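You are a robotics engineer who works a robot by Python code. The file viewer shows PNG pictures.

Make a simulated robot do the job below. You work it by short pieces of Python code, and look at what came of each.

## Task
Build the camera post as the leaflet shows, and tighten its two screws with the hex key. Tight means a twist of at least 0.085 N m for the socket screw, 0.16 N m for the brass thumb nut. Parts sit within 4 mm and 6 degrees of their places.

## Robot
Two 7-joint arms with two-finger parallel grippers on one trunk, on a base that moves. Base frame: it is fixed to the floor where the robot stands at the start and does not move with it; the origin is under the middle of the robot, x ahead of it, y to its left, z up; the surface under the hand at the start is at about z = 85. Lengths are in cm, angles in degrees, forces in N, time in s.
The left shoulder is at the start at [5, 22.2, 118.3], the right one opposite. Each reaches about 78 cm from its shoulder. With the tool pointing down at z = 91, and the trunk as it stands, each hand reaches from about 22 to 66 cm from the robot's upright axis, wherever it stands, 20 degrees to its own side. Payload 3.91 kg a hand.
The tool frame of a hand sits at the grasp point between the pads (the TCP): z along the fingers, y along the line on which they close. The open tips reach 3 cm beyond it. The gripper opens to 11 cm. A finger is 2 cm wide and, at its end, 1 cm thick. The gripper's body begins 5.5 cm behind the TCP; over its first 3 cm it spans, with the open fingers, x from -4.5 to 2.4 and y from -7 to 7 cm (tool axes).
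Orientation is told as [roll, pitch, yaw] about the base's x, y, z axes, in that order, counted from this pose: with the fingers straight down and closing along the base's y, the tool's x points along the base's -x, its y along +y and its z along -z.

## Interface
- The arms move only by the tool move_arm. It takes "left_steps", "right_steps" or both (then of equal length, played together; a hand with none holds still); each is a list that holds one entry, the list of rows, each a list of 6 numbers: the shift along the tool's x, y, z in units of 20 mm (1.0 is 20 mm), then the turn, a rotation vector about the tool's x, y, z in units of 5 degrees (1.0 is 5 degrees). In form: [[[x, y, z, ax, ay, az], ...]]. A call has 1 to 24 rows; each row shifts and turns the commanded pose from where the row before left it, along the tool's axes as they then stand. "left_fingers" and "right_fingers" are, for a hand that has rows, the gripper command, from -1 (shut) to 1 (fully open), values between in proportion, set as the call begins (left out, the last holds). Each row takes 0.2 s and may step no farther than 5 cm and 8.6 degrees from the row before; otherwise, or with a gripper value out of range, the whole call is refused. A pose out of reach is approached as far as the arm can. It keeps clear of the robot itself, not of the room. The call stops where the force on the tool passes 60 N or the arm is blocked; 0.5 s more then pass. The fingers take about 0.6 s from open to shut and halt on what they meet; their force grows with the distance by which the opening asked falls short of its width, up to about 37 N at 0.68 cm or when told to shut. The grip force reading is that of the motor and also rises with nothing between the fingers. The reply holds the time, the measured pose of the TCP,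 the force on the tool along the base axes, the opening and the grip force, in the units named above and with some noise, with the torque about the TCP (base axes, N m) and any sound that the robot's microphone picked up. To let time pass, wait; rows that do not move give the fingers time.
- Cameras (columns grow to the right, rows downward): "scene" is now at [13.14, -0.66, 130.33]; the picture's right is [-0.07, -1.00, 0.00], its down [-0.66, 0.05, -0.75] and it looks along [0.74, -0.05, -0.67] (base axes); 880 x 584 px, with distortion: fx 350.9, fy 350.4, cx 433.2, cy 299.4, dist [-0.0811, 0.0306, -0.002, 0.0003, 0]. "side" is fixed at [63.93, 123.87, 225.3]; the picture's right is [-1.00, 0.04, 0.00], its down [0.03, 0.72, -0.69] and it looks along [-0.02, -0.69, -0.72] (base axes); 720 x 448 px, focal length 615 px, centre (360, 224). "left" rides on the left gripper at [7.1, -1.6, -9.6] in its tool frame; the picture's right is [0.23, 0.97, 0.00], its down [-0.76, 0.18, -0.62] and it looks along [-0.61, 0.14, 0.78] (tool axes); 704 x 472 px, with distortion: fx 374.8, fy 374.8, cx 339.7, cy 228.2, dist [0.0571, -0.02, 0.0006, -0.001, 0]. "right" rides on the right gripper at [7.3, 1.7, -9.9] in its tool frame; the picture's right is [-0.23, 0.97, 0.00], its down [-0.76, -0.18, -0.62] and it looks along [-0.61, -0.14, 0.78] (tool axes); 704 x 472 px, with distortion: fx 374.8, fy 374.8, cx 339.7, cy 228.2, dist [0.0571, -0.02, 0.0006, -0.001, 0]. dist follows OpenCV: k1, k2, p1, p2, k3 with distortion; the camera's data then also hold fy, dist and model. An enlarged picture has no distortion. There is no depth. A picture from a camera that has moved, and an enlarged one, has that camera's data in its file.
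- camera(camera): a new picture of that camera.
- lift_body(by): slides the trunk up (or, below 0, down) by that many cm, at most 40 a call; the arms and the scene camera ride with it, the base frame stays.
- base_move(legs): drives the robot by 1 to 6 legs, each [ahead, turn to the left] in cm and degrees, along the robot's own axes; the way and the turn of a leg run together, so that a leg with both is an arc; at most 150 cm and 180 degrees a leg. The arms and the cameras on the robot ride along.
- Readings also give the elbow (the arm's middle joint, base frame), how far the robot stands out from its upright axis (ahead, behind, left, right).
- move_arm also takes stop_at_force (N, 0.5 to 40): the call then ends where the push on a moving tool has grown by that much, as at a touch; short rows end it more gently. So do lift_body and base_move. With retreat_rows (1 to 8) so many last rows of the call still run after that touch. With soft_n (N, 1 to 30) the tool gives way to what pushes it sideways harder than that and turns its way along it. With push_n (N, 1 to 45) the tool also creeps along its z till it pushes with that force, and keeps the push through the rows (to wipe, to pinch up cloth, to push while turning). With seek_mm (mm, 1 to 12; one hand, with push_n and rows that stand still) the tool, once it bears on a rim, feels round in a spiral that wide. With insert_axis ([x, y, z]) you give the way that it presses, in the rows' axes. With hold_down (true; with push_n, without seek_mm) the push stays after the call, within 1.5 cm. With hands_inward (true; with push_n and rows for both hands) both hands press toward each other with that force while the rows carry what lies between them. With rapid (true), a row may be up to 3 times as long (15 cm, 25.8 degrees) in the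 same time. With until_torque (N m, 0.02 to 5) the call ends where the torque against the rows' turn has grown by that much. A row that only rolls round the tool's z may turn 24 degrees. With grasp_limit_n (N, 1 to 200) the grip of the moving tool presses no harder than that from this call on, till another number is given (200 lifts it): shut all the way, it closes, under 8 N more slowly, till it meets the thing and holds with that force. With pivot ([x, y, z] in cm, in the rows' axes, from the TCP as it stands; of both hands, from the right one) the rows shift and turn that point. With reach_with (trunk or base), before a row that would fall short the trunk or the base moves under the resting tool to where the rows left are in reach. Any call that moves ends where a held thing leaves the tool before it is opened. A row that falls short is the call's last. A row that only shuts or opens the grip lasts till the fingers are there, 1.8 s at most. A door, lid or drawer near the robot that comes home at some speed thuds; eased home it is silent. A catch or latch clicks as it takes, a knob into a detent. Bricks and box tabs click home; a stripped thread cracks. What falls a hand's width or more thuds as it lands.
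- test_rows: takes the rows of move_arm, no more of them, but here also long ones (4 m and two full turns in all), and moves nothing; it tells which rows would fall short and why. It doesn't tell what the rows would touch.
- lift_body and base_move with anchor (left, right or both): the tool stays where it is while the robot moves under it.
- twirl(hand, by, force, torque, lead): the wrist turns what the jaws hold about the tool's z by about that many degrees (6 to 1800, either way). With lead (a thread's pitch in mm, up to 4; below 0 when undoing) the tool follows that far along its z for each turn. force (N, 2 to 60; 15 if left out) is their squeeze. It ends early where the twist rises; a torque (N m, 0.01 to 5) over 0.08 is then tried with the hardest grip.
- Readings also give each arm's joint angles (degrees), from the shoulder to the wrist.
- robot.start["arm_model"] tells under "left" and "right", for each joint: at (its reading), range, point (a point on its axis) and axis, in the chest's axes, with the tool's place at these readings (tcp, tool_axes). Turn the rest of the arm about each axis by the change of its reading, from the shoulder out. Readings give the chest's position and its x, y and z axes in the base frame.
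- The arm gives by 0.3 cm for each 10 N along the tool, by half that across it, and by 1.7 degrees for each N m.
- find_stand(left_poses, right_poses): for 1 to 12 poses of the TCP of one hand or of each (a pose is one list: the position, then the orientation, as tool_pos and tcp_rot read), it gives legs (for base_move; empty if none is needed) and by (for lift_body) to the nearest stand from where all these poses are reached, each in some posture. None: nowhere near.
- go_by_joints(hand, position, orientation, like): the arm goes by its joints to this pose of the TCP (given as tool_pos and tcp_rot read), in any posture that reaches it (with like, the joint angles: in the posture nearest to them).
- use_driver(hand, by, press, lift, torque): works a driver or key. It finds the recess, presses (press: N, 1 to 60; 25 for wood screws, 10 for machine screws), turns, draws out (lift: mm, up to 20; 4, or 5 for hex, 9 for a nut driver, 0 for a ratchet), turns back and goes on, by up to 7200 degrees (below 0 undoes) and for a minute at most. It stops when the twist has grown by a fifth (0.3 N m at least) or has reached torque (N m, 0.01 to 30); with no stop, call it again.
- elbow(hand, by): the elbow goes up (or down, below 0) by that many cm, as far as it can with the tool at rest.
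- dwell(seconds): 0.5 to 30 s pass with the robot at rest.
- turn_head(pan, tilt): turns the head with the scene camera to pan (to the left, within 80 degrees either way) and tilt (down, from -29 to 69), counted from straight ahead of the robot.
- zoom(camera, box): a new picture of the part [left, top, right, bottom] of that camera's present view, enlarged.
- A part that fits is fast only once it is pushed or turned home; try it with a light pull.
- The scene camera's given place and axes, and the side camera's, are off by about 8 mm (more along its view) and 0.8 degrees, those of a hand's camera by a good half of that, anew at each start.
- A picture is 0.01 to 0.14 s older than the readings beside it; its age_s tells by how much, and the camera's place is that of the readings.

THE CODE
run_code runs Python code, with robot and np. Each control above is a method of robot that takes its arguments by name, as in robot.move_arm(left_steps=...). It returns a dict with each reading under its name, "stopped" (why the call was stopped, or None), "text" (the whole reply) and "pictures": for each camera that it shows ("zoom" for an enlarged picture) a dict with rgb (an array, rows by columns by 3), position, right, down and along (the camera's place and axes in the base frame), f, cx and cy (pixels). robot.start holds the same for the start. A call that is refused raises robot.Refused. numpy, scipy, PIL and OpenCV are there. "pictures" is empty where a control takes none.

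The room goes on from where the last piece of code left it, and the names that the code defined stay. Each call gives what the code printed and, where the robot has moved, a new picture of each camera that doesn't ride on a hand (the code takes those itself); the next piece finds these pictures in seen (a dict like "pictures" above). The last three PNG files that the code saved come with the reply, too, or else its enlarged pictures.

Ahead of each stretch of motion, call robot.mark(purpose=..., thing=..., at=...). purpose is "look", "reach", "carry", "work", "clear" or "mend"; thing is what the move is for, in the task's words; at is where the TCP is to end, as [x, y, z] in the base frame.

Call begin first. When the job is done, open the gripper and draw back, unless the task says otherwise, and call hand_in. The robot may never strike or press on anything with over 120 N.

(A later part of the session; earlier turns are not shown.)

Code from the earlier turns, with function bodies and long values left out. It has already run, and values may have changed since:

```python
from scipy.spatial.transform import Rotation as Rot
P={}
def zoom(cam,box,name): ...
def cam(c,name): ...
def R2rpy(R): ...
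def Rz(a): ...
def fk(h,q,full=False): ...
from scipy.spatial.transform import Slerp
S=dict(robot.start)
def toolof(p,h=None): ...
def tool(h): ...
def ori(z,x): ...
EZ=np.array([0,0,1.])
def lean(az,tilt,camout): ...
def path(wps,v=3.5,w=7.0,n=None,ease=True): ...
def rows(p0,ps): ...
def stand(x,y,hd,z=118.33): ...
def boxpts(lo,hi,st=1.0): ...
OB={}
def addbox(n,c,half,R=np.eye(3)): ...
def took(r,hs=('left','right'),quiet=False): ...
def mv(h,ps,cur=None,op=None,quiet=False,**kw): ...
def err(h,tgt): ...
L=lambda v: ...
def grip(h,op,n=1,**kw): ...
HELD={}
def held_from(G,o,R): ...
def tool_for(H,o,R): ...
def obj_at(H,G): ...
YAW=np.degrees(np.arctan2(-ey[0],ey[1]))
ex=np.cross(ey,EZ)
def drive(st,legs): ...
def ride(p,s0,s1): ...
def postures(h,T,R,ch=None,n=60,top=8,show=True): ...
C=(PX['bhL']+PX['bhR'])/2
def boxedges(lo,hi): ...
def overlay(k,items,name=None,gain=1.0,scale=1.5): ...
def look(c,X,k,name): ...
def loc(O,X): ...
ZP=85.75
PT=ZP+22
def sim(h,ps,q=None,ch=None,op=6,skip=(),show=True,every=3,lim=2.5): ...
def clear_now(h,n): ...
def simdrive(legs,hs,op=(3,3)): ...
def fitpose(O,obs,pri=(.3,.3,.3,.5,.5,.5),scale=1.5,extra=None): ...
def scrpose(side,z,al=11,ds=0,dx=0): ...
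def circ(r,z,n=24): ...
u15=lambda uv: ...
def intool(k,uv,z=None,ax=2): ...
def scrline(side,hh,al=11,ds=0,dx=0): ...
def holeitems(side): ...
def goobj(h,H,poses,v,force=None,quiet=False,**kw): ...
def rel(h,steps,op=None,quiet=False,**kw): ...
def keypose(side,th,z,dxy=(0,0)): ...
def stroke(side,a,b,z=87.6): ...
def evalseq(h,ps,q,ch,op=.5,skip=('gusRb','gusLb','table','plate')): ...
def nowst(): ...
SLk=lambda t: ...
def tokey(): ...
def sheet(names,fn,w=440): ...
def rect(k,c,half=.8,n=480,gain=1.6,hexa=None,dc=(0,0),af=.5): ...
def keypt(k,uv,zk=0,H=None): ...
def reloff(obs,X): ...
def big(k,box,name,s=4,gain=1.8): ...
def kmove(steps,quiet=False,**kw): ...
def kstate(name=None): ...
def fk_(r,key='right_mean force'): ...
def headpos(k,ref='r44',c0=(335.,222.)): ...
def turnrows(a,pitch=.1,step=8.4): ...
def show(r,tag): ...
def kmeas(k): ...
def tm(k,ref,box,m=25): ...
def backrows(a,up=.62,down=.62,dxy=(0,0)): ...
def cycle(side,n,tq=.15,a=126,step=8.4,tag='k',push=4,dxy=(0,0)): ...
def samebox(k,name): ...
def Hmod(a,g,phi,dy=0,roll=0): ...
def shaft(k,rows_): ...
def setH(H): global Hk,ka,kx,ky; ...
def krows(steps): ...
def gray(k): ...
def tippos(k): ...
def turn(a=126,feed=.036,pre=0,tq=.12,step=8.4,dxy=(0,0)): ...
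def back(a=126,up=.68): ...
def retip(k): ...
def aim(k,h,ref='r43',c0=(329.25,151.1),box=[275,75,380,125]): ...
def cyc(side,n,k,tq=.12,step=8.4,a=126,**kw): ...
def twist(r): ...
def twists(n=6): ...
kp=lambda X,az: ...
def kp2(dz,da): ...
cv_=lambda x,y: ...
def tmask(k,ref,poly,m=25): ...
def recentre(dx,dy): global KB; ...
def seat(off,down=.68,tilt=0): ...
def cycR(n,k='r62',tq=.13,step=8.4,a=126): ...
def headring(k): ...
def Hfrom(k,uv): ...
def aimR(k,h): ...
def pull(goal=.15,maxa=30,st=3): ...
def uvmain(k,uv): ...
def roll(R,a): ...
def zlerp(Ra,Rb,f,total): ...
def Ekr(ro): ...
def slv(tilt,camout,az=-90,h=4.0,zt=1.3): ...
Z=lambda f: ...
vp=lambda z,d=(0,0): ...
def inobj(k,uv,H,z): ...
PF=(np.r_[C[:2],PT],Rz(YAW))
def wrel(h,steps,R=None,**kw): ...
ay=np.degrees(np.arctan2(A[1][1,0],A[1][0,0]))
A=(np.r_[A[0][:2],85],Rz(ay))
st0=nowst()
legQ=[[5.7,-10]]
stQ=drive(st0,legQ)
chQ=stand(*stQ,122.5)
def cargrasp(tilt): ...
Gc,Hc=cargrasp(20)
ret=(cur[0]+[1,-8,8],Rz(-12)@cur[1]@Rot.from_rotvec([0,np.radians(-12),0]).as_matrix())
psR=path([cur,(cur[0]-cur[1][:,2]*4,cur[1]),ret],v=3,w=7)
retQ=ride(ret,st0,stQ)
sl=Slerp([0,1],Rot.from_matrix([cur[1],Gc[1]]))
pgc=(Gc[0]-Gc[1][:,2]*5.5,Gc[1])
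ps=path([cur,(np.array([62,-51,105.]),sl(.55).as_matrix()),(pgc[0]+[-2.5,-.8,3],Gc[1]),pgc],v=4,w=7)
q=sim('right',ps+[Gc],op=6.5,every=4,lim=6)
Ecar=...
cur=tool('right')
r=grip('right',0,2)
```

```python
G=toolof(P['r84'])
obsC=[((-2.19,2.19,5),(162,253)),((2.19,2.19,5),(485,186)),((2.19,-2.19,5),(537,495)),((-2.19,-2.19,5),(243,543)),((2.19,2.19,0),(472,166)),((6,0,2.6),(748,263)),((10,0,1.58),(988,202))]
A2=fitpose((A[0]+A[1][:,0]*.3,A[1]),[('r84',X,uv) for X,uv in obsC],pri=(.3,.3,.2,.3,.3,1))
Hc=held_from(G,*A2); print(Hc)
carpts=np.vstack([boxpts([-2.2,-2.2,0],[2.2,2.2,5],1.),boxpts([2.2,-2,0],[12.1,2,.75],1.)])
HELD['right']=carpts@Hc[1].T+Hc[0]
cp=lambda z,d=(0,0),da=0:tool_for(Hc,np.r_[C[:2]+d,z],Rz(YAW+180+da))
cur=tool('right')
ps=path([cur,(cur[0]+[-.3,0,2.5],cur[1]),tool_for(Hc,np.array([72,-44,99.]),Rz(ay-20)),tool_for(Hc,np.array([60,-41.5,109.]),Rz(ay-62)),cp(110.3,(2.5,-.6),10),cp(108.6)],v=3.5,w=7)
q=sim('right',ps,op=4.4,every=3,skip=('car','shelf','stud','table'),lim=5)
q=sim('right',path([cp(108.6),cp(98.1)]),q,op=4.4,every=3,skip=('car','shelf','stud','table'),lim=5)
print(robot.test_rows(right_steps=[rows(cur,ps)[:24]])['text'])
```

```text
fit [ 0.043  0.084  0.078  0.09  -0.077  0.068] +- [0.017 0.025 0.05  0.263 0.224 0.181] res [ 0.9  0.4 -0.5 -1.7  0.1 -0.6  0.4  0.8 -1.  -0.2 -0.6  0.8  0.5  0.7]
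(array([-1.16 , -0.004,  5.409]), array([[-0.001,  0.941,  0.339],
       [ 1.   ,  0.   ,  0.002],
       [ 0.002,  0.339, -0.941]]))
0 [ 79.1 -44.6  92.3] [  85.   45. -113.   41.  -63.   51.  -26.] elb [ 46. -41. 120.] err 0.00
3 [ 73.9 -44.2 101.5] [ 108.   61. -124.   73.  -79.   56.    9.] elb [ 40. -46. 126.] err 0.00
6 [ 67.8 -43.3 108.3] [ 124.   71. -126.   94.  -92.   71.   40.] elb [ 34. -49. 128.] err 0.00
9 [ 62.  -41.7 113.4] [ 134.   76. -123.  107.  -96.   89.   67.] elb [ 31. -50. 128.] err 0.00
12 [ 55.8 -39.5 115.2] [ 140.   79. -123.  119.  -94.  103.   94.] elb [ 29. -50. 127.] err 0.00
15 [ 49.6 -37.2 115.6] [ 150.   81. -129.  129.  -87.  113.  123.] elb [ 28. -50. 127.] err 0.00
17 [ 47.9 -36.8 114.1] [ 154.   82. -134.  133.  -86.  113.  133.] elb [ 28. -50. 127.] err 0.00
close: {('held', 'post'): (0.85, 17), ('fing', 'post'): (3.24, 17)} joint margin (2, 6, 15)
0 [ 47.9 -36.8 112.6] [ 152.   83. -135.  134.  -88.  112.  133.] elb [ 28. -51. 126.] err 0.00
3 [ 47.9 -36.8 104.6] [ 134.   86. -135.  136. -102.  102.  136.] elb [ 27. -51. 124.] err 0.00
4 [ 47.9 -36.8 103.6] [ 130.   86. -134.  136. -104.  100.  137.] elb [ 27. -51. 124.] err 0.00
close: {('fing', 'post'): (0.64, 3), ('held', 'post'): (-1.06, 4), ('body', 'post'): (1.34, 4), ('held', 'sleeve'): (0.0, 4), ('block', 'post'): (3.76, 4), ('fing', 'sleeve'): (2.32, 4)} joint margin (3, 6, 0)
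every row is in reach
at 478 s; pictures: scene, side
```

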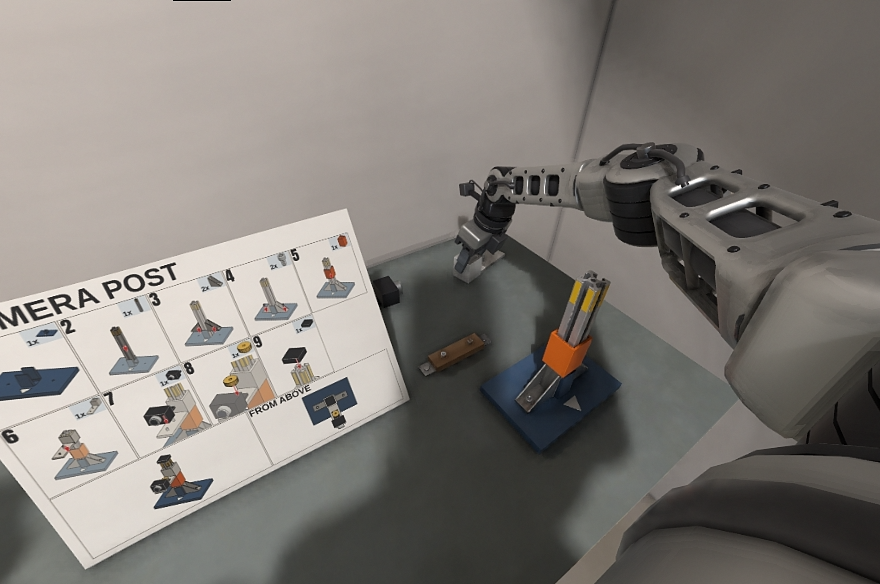

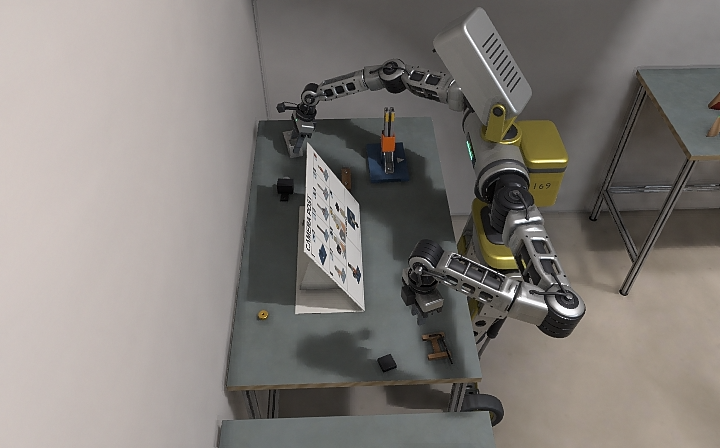

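```python
ps=path([cur,(cur[0]+[-.3,0,2.5],cur[1]),tool_for(Hc,np.array([72,-44,99.]),Rz(ay-20)),tool_for(Hc,np.array([60,-41.5,108.6]),Rz(ay-62)),cp(109.9,(2.5,-.6),10),cp(108.5)],v=3.5,w=7)
robot.mark(purpose='carry',thing='grey carriage',at=L(cp(98.1)[0]))
r=mv('right',ps,cur); print(err('right',ps[-1]))
zoom('right',[200,50,620,330],'r85'); G=toolof(P['r85']); O=obj_at(Hc,G); overlay('r85',[(O,Ecar,(255,0,0))],gain=1.2)
look('scene',np.r_[C[:2],109]-ex*2,5,'s85'); look('side',np.r_[C[:2],109.5]-ex*3,11,'d85')
Ep=[((np.r_[C[:2],ZP],Rz(YAW)),boxedges([-1.5,-1.5,0],[1.5,1.5,22]),(0,255,0)),(O,Ecar,(255,0,0))]
overlay('s85',Ep,gain=1.2); overlay('d85',Ep,gain=1.2); print(loc(PF,O[0]))
```

```text
right pos [48.0, -36.31, 113.86] F [0.3, -0.6, -0.1] M [-0.01, -0.03, 0.0] open 4.32 grip 37.0 q [135.5, 82.9, -116.0, 133.3, -87.1, 114.7, 134.9] elb [28.26, -50.74, 125.88]
t 481.7 stopped None chest [18.9, 0.88, 122.69] {"right joints allow a turn about the tool's z of": [30.0, -300.0], 'stops so far': 1}
(array([ 0.05,  0.38, -0.1 ]), array([ 0.31, -0.52, -0.13]))
[0.114 0.41  0.645]
at 482 s; pictures: scene, side, r85_o.png, s85_o.png, d85_o.png
```

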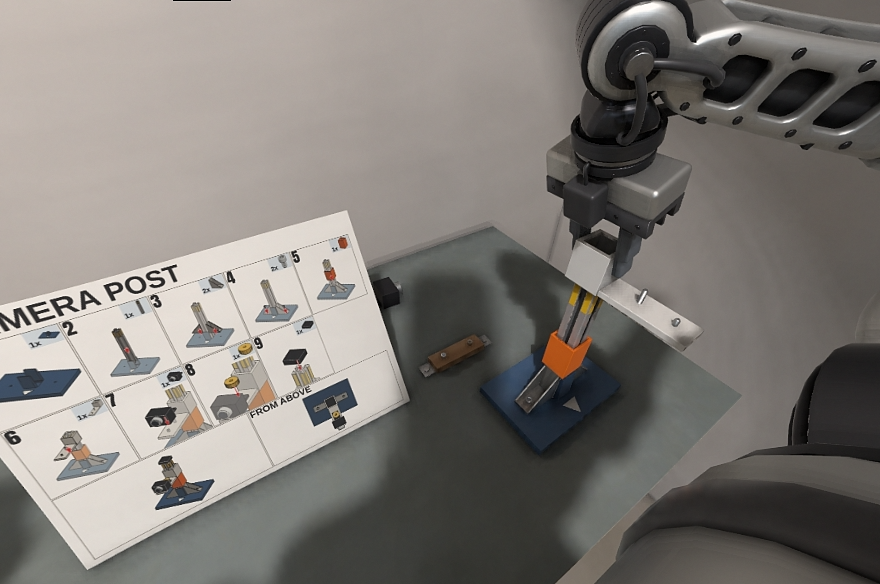

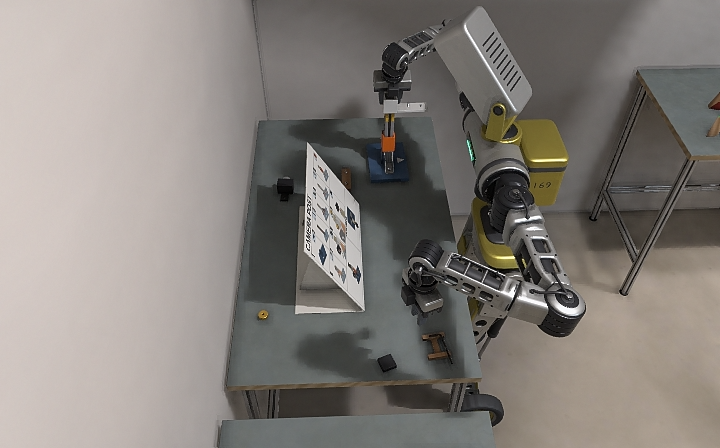

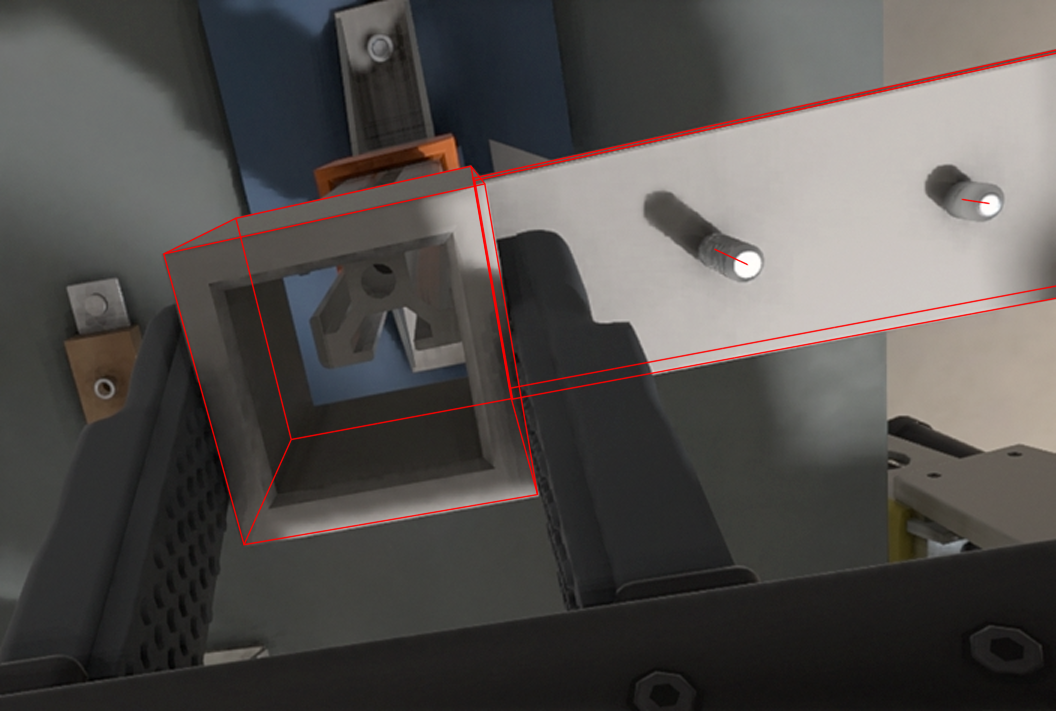

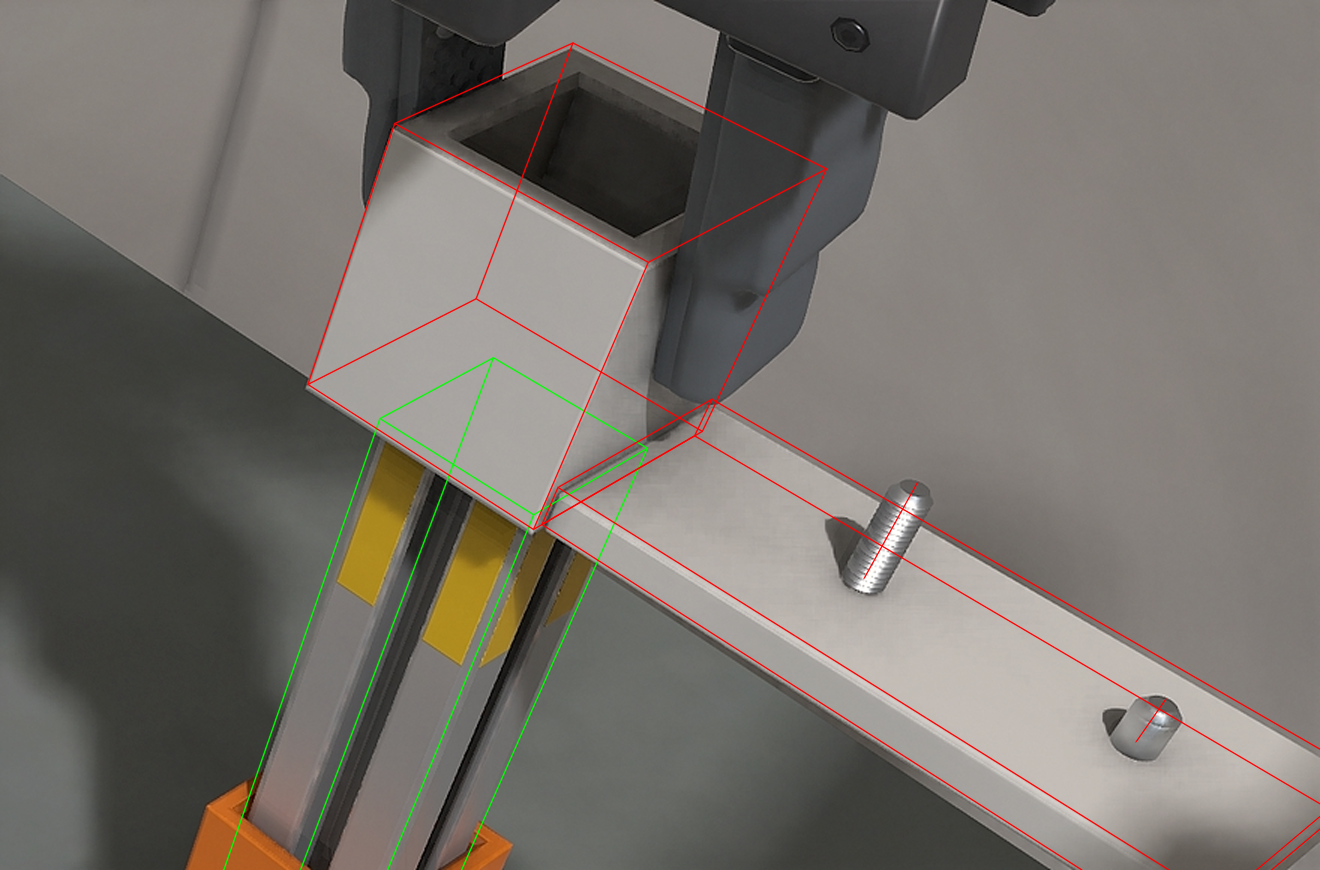

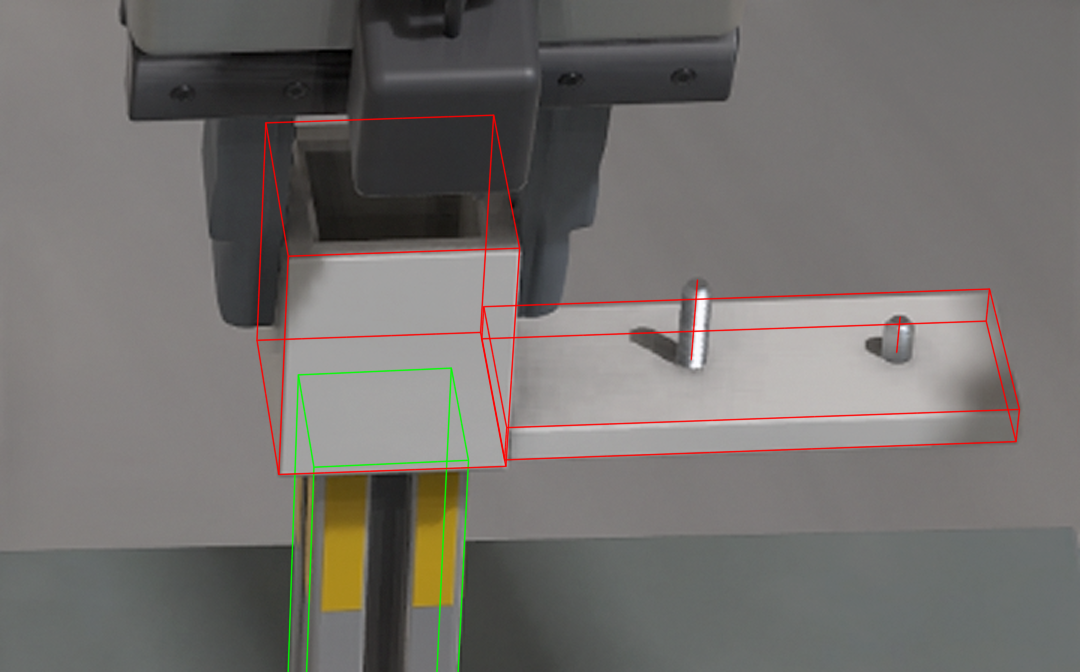

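```python
d=O[1]@inobj('r85',u15((378,281)),Hc,-.65); rot=np.degrees(Rot.from_matrix(Rz(YAW+180)@O[1].T).as_rotvec()); print(d.round(3),rot.round(2))
r=wrel('right',[[d[0],d[1]*.95,-.15,*(rot*.6)],[0,0,-.2]],pivot=[float(a) for a in Hc[0]])
zoom('right',[200,50,620,330],'r86'); O=obj_at(Hc,toolof(P['r86'])); print(loc(PF,O[0]),np.degrees(Rot.from_matrix(Rz(YAW+180)@O[1].T).as_rotvec()).round(2))
big('r86',[130,110,370,370],'a1',s=3,gain=1.6)
```

```text
[-0.076 -0.426 -0.653] [-0.31  0.52  0.13]
right pos [47.9, -36.78, 113.48] F [0.0, -0.1, -0.5] M [0.0, -0.01, -0.03] open 4.32 grip 36.4 q [135.0, 83.5, -116.3, 133.0, -87.9, 114.9, 133.8] elb [28.34, -50.66, 125.53]
t 482.3 stopped None chest [18.9, 0.87, 122.69] {"right joints allow a turn about the tool's z of": [30.0, -300.0], 'stops so far': 1}
[-0.081 -0.068  0.279] [-0.05 -0.28 -0.02]
at 482 s; pictures: scene, side, r86.png, a1.png
```

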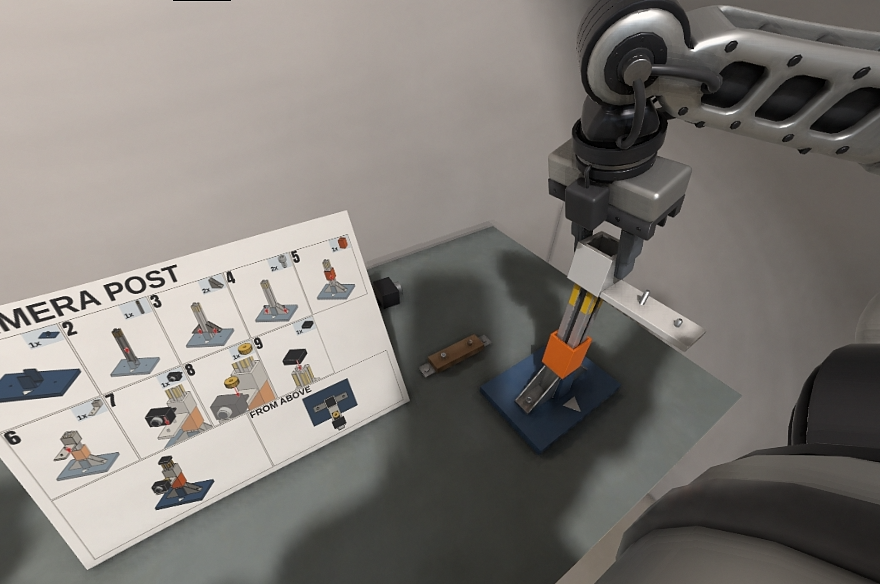

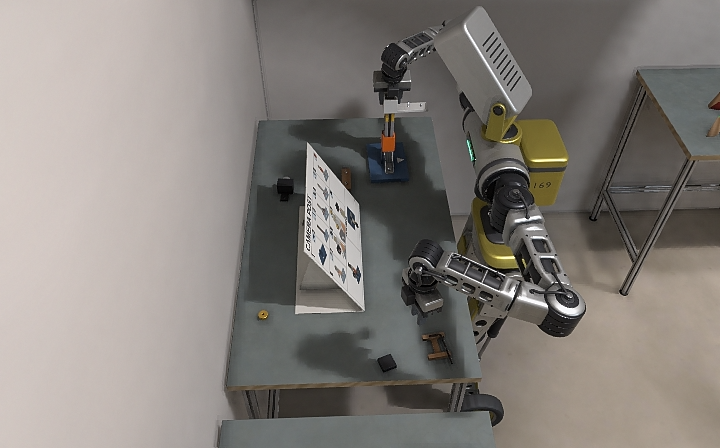

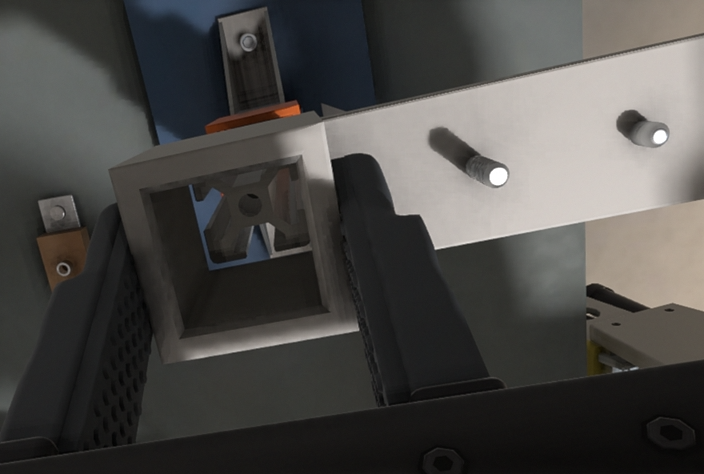

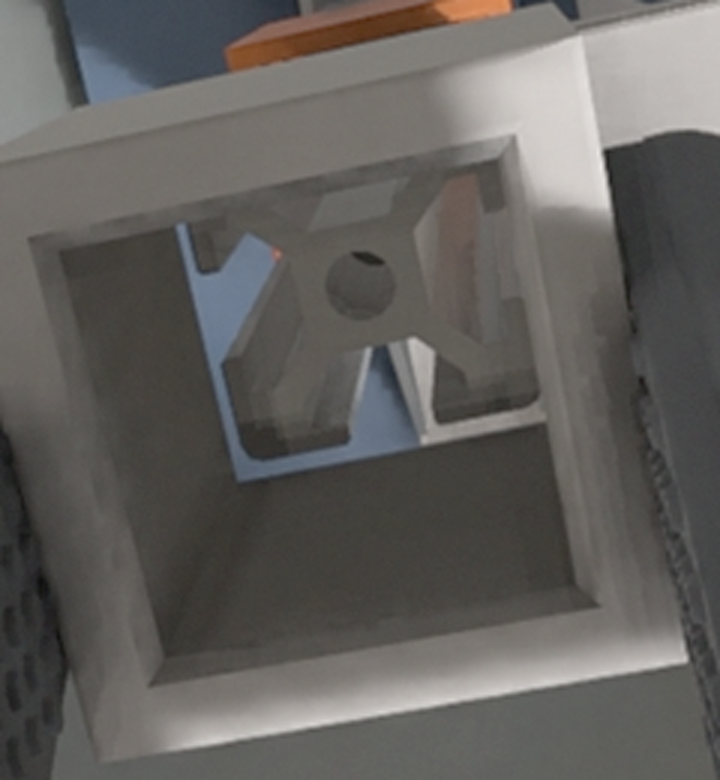

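```python
d=O[1]@inobj('r86',(130+361/3-.33,110+285/3-.33),Hc,-.3); print(d.round(3))
r=wrel('right',[[d[0]*.8,d[1]*.8,-.12]]+[[0,0,-.15]]*4+[[0,0,-.3]]*3,stop_at_force=4)
z=loc(PF,obj_at(Hc,tool('right'))[0]); print(z)
if not r['stopped'] and np.linalg.norm(r['right_wrist_force'][:2])<3:
    rem=z[2]+PT-98.15; n=int((rem-.7)/.8)
    r=wrel('right',[[0,0,-(rem-.7)/n]]*n+[[0,0,-.25],[0,0,-.2]]+[[0,0,-.12]]*6,stop_at_force=5)
    O=obj_at(Hc,tool('right')); print(loc((np.r_[C[:2],0],Rz(YAW)),O[0]))
look('scene',np.r_[C[:2],99]-ex*3,5,'s87'); look('side',np.r_[C[:2],100]-ex*3,9,'d87')
```

```text
[ 0.028  0.004 -0.3  ]
right pos [47.9, -36.73, 111.89] F [0.3, -0.1, 0.1] M [0.0, -0.02, 0.01] open 4.32 grip 37.4 q [132.7, 84.3, -117.4, 134.0, -90.5, 112.8, 134.2] elb [27.89, -50.37, 125.48]
t 484.3 stopped None chest [18.9, 0.87, 122.69] {"right joints allow a turn about the tool's z of": [30.0, -300.0], 'stops so far': 1}
[ 0.053 -0.108 -1.278]
right pos [47.92, -36.64, 103.66] F [-0.2, -0.1, 0.7] M [-0.05, -0.03, 0.01] open 4.32 grip 37.4 q [120.2, 85.8, -123.9, 136.0, -104.4, 100.9, 137.1] elb [27.61, -50.78, 123.73]
t 489.1 stopped stopped in row 15 (right hand): the force on the tool changed by as much as was asked; the commanded pose now lies on the row's line, as far along as the tool got chest [18.89, 0.88, 122.68] {"right joints allow a turn about the tool's z of": [30.0, -310.0], 'stops so far': 1, 'stopped in row 15 (right hand)': "the force on the tool changed by as much as was asked; the commanded pose now lies on the row's line, as far along as the tool got"}
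[ 0.036  0.02  98.243]
at 489 s; pictures: scene, side, s87.png, d87.png
```

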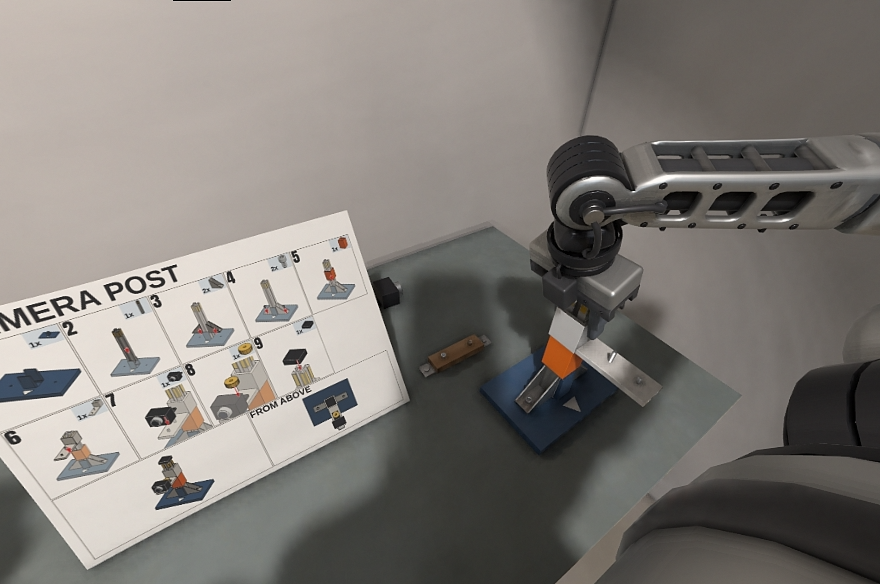

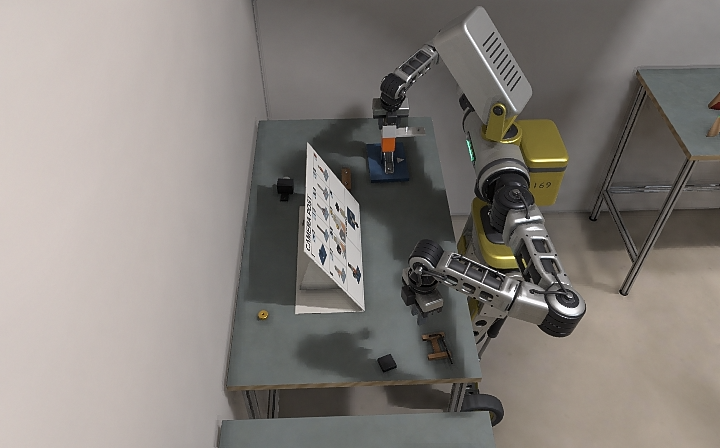

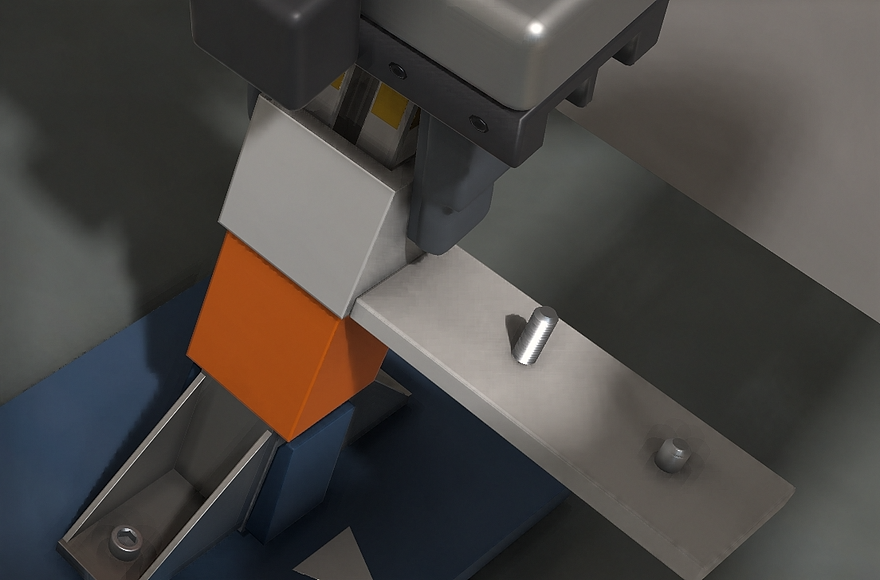

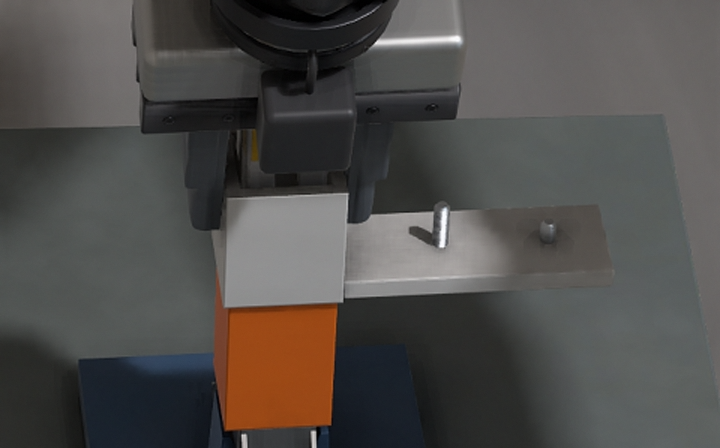

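```python
M0=(np.array([82.35,-25.5,85.]),Rz(-93))
obsM=[('d82m',lambda e:[e[0],e[1],e[2]],(238,86)),('d82m',lambda e:[e[0],-e[1],e[2]],(487,92)),('d82m',lambda e:[-e[0],-e[1],e[2]],(470,209)),('d82m',lambda e:[-e[0],e[1],e[2]],(219,205)),('d82m',lambda e:[-e[0],e[1],0],(233,326)),('d82m',lambda e:[-e[0],-e[1],0],(482,330)),('d82m',lambda e:[e[3],0,e[4]],(343,390)),
('r83m',lambda e:[e[0],e[1],e[2]],(88,32)),('r83m',lambda e:[e[0],-e[1],e[2]],(153,429)),('r83m',lambda e:[e[0],e[1],0],(294,79)),('r83m',lambda e:[e[0],-e[1],0],(334,417))]
M=fitpose(M0,obsM,pri=(.4,.4,.03,.1,.1,3),scale=1,extra=(np.array([1.8,2.5,3.6,-4,.4]),.2)); my=np.degrees(np.arctan2(M[1][1,0],M[1][0,0])); M=(np.r_[M[0][:2],85],Rz(my)); print(M[0],my)
Rg=ori(-EZ,M[1][:,0]); Gm=(M[0]+[0,0,1.3+3],Rg); print(Gm)
for sgn in (1,-1):
    R_=ori(-EZ,sgn*M[1][:,0]); print(sgn, robot.find_stand(right_poses=[L(Gm[0])+L(R2rpy(R_))])['text'])
for z in (122.5,116,110): print(z,[k[1].round(0) for k in postures('right',*Gm,ch=stand(*nowst(),z),n=25,show=False)][:3])
t,r_,pts,axs=fk('right',np.array([90,0,0,2,0,0,0.]),True); print(np.linalg.norm(pts[5]-pts[1]))
look('scene',M[0]+[0,0,2],12,'s88')
```

```text
fit [ 0.019 -0.023  0.101  0.023 -0.057 -1.232  1.726  2.576  3.559 -4.     0.501] +- [0.019 0.01  0.028 0.09  0.104 0.19  0.023 0.009 0.026 0.116 0.114] res [ 0.6  0.9  0.9  0.7 -0.5 -1.6 -1.7 -3.6  1.3  1.8  1.3  3.7  0.5  0.1  1.1 -0.6  0.3 -0.9 -0.4  0.1 -0.1 -0.6 -0.6  0.6 -0.3 -0.   0.8]
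[ 82.326 -25.518  85.   ] -94.232464898274
(array([ 82.326, -25.518,  89.3  ]), array([[-0.074, -0.997, -0.   ],
       [-0.997,  0.074, -0.   ],
       [ 0.   ,  0.   , -1.   ]]))
1 legs: [[0.0, -90.0], [7.5, 0.0], [0.0, 120.0]]
by: -30.0
-1 legs: [[0.0, -90.0], [7.5, 0.0], [0.0, 120.0]]
by: -30.0
122.5 []
116 []
110 [array([ 81.,   5.,  -5.,  15.,   5., -96., -89.]), array([ 85.,  -2.,  61.,  15., -61., -92., -96.]), array([ 81.,   2.,  19.,  15., -19., -96., -92.])]
58.62130786777479
at 489 s; pictures: scene, side, s88.png
```

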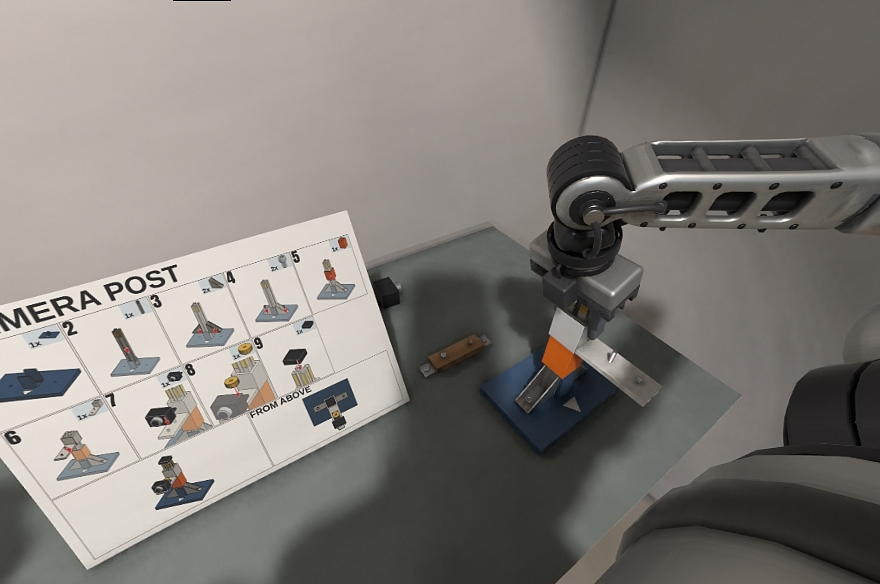

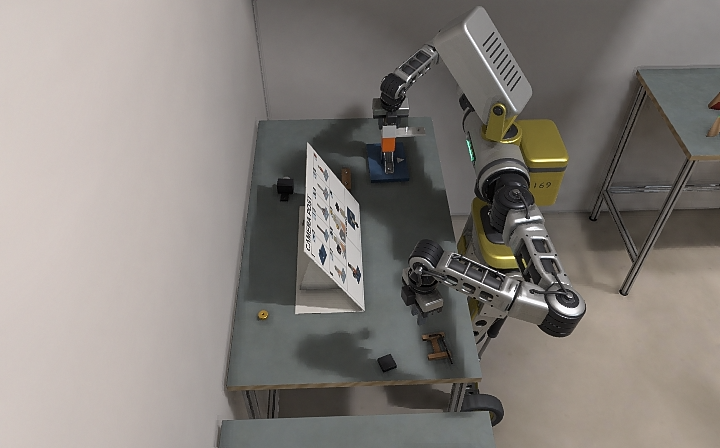

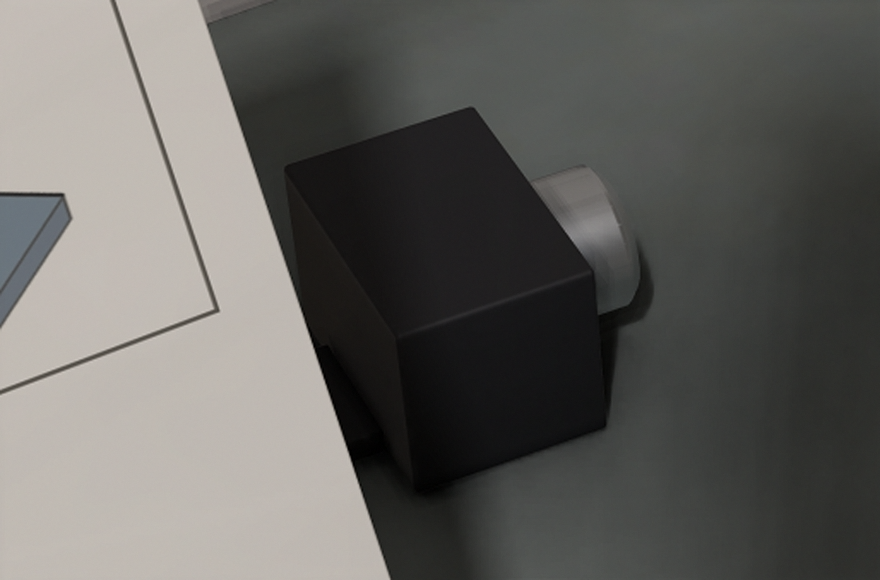

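```python
obsM+=[('s88',lambda e:[e[0],e[1],e[2]],(473,106)),('s88',lambda e:[-e[0],e[1],e[2]],(284,165)),('s88',lambda e:[-e[0],-e[1],e[2]],(398,337)),('s88',lambda e:[e[0],-e[1],e[2]],(592,270)),('s88',lambda e:[e[0],-e[1],0],(607,428)),('s88',lambda e:[-e[0],-e[1],0],(415,493))]
M=fitpose(M0,obsM,pri=(.4,.4,.03,.1,.1,3),scale=1,extra=(np.array([1.8,2.5,3.6,-4,.4]),.2)); my=np.degrees(np.arctan2(M[1][1,0],M[1][0,0])); M=(np.r_[M[0][:2],85],Rz(my)); print(M[0],my)
CF=(np.r_[C[:2],98.15],Rz(YAW+180))
OB['car']=(CF[0]+[0,0,2.5],np.array([2.2,2.2,2.5]),CF[1]); OB['shelf']=(CF[0]+CF[1]@[7.15,0,.38],np.array([4.95,2,.38]),CF[1]); OB['stud']=(CF[0]+CF[1]@[6,0,1.3],np.array([.32,.32,1.3]),CF[1])
OB['camp']=(M[0]+[0,0,1.8],np.array([1.75,2.55,1.8]),M[1]); HELD['right']=None
print(OB['strut'],OB['leaf'])
cur=tool('right'); Rg=ori(-EZ,-M[1][:,0]); Gm=(M[0]+[0,0,1.3+3]-M[1][:,1]*2.3,Rg); hm=(Gm[0]+[0,0,4],Rg)
Z=lambda f:zlerp(cur[1],Rg,f,-180)[0]; print(zlerp(cur[1],Rg,1,-180)[1])
wpM=[cur,(cur[0]+[0,.8,4],cur[1]),(cur[0]+[1,1.5,9],Z(.02)),(np.array([57,-33,112.5]),Z(.35)),(np.array([69,-30,104.]),Z(.8)),(np.array([77.5,-26.5,97.]),Z(1)),hm]
ps=path(wpM,v=4,w=8.3); print(len(ps)); q=sim('right',ps+path([hm,Gm],v=1.5),op=10.8,every=3,lim=4)
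print(robot.test_rows(right_steps=[rows(cur,ps[1::2]+[hm,Gm])])['text'])
```

```text
fit [ 0.039 -0.033  0.112  0.022 -0.09  -1.078  1.732  2.576  3.531 -4.061  0.533] +- [0.011 0.009 0.018 0.089 0.107 0.17  0.011 0.008 0.022 0.119 0.117] res [ 1.   0.9  1.4  0.3  0.4 -1.6 -0.9 -3.1  1.9  1.2  2.   2.7  1.1  0.1  3.4  0.2  3.3 -0.4  0.2  0.4  1.3 -0.1 -4.6 -1.6 -1.6 -2.  -1.7 -1.7 -2.7  0.8 -4.6
 -0.7  1.1 -0.6 -0.5  0.6 -0.5 -0.5  1. ]
[ 82.316 -25.537  85.   ] -94.07797122369145
(array([70. ,  3.4, 95. ]), array([ 8., 11., 10.]), array([[1., 0., 0.],
       [0., 1., 0.],
       [0., 0., 1.]])) (array([66.5,  3.4, 97.9]), array([15.2 , 21.1 ,  0.25]), array([[ 0.495,  0.   , -0.869],
       [ 0.   ,  1.   ,  0.   ],
       [ 0.869,  0.   ,  0.495]]))
-173.87418329543289
26
0 [ 47.9 -36.3 105.7] [ 123.   85. -122.  137. -101.  104.  137.] elb [ 28. -51. 124.] err 0.00
3 [ 50.  -34.8 112.7] [ 134.   78. -119.  131.  -87.  109.  124.] elb [ 30. -50. 128.] err 0.00
6 [ 53.4 -33.9 112.6] [ 133.   72. -121.  124.  -85.  103.   98.] elb [ 33. -49. 129.] err 0.00
9 [ 57.1 -33.  112.5] [ 131.   66. -122.  115.  -82.   98.   71.] elb [ 35. -48. 131.] err 0.00
12 [ 60.5 -32.2 111.2] [ 126.   61. -121.  108.  -82.   92.   44.] elb [ 37. -47. 131.] err 0.00
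15 [ 64.  -31.4 108.3] [ 120.   57. -121.  101.  -82.   86.   17.] elb [ 40. -45. 131.] err 0.00
18 [ 68.  -30.3 104.7] [ 111.   50. -119.   89.  -80.   80.  -11.] elb [ 43. -43. 129.] err 0.00
21 [ 73.5 -28.3 100.7] [ 101.   40. -116.   71.  -77.   76.  -42.] elb [ 48. -39. 127.] err 0.00
24 [ 79.3 -25.7  94.5] [  88.   23. -113.   41.  -73.   74.  -70.] elb [ 52. -31. 121.] err 0.00
27 [ 80.  -25.4  91.6] [  83.   18. -112.   31.  -72.   73.  -75.] elb [ 53. -29. 119.] err 0.00
30 [ 80.  -25.4  89.3] [  80.   15. -111.   25.  -72.   71.  -78.] elb [ 53. -27. 117.] err 0.00
close: {('body', 'post'): (3.41, 0), ('fing', 'car'): (3.14, 0), ('fing', 'shelf'): (3.61, 0), ('fing', 'post'): (2.41, 4), ('fing', 'stud'): (1.93, 0), ('cam', 'leaf'): (3.48, 21), ('fing', 'camp'): (0.55, 30), ('fing', 'table'): (1.3, 30)} joint margin (4, 6, 2)
every row is in reach
at 489 s; pictures: scene, side
```

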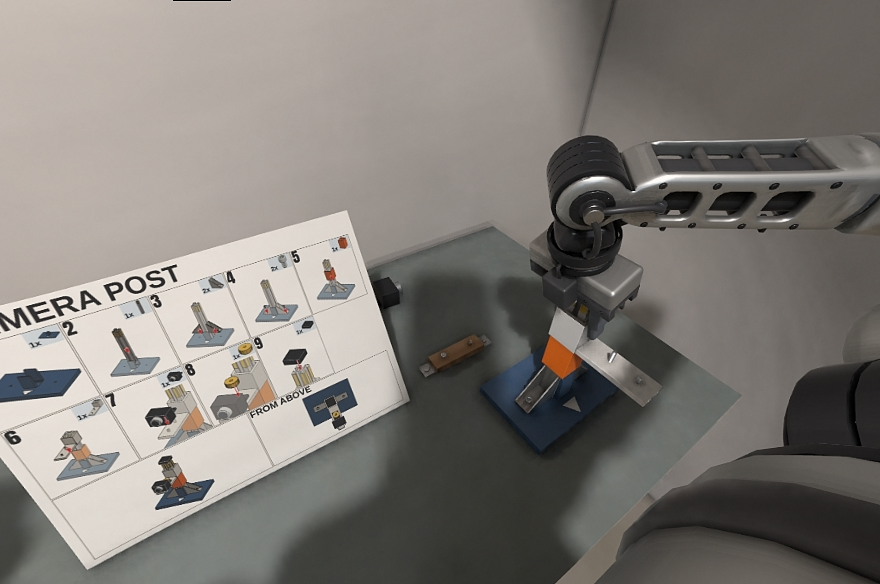

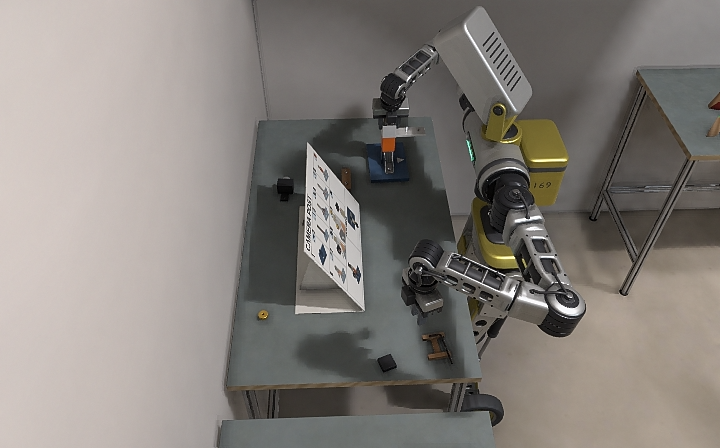

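```python
wpM=[cur,(cur[0]+[0,.8,4],cur[1]),(cur[0]+[.8,1.5,9],Z(.02)),(np.array([57,-33.5,112.5]),Z(.35)),(np.array([69,-31.5,104.]),Z(.8)),(np.array([77.5,-27.3,97.]),Z(1)),hm]
ps=path(wpM,v=4,w=8.3); sim('right',ps[:4],op=6.5,show=False,lim=3); sim('right',ps,op=10.8,show=False,lim=5)
robot.mark(purpose='clear',thing='grey carriage',at=L(ps[2][0]))
r=mv('right',[cur]+ps[:3],cur,op=6.5)
robot.mark(purpose='reach',thing='camera',at=L(Gm[0]))
r=mv('right',ps[3:],ps[2],op=10.8); print(err('right',hm))
Ecam=boxedges([-1.75,-2.55,0],[1.75,2.55,3.55])+boxedges([-5.3,-1.3,0],[-1.75,1.3,.45])+circ([-4,0,.45],.35) if False else boxedges([-1.75,-2.55,0],[1.75,2.55,3.55])+boxedges([-5.3,-1.3,0],[-1.75,1.3,.45])
zoom('right',[150,0,560,280],'r89'); overlay('r89',[(M,Ecam,(255,0,0))],gain=2.0)
look('scene',np.r_[C[:2],100]-ex*4,5,'s89')
```

```text
close: {('fing', 'car'): (0.99, 0), ('fing', 'post'): (1.45, 1), ('fing', 'stud'): (2.43, 0)} joint margin (4, 6, 2)
close: {('body', 'post'): (3.41, 0), ('fing', 'car'): (3.14, 0), ('fing', 'shelf'): (3.61, 0), ('fing', 'post'): (2.49, 4), ('fing', 'stud'): (1.93, 0), ('cam', 'leaf'): (4.24, 21), ('fing', 'camp'): (1.79, 25), ('fore', 'leaf'): (5.0, 25)} joint margin (4, 6, 2)
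right pos [48.76, -35.13, 112.7] F [-0.5, 0.4, 0.4] M [-0.01, 0.0, -0.01] open 6.55 grip 0.0 q [128.0, 80.1, -111.7, 132.7, -87.4, 112.2, 132.7] elb [30.08, -50.28, 126.47]
t 490.7 stopped None chest [18.89, 0.86, 122.69] {"right joints allow a turn about the tool's z of": [40.0, -300.0], 'stops so far': 1}
right pos [80.06, -25.43, 93.3] F [0.5, -0.2, 0.0] M [0.0, -0.01, -0.03] open 10.85 grip 0.0 q [83.3, 19.3, -105.6, 31.7, -78.2, 75.4, -73.6] elb [52.46, -29.21, 119.09]
t 496.0 stopped None chest [18.77, 0.97, 123.06] {"right joints allow a turn about the tool's z of": [250.0, -100.0], 'stops so far': 1}
(array([ 0.06, -0.24, -0.05]), array([-0.32,  0.15, -0.3 ]))
at 496 s; pictures: scene, side, r89_o.png, s89.png
```

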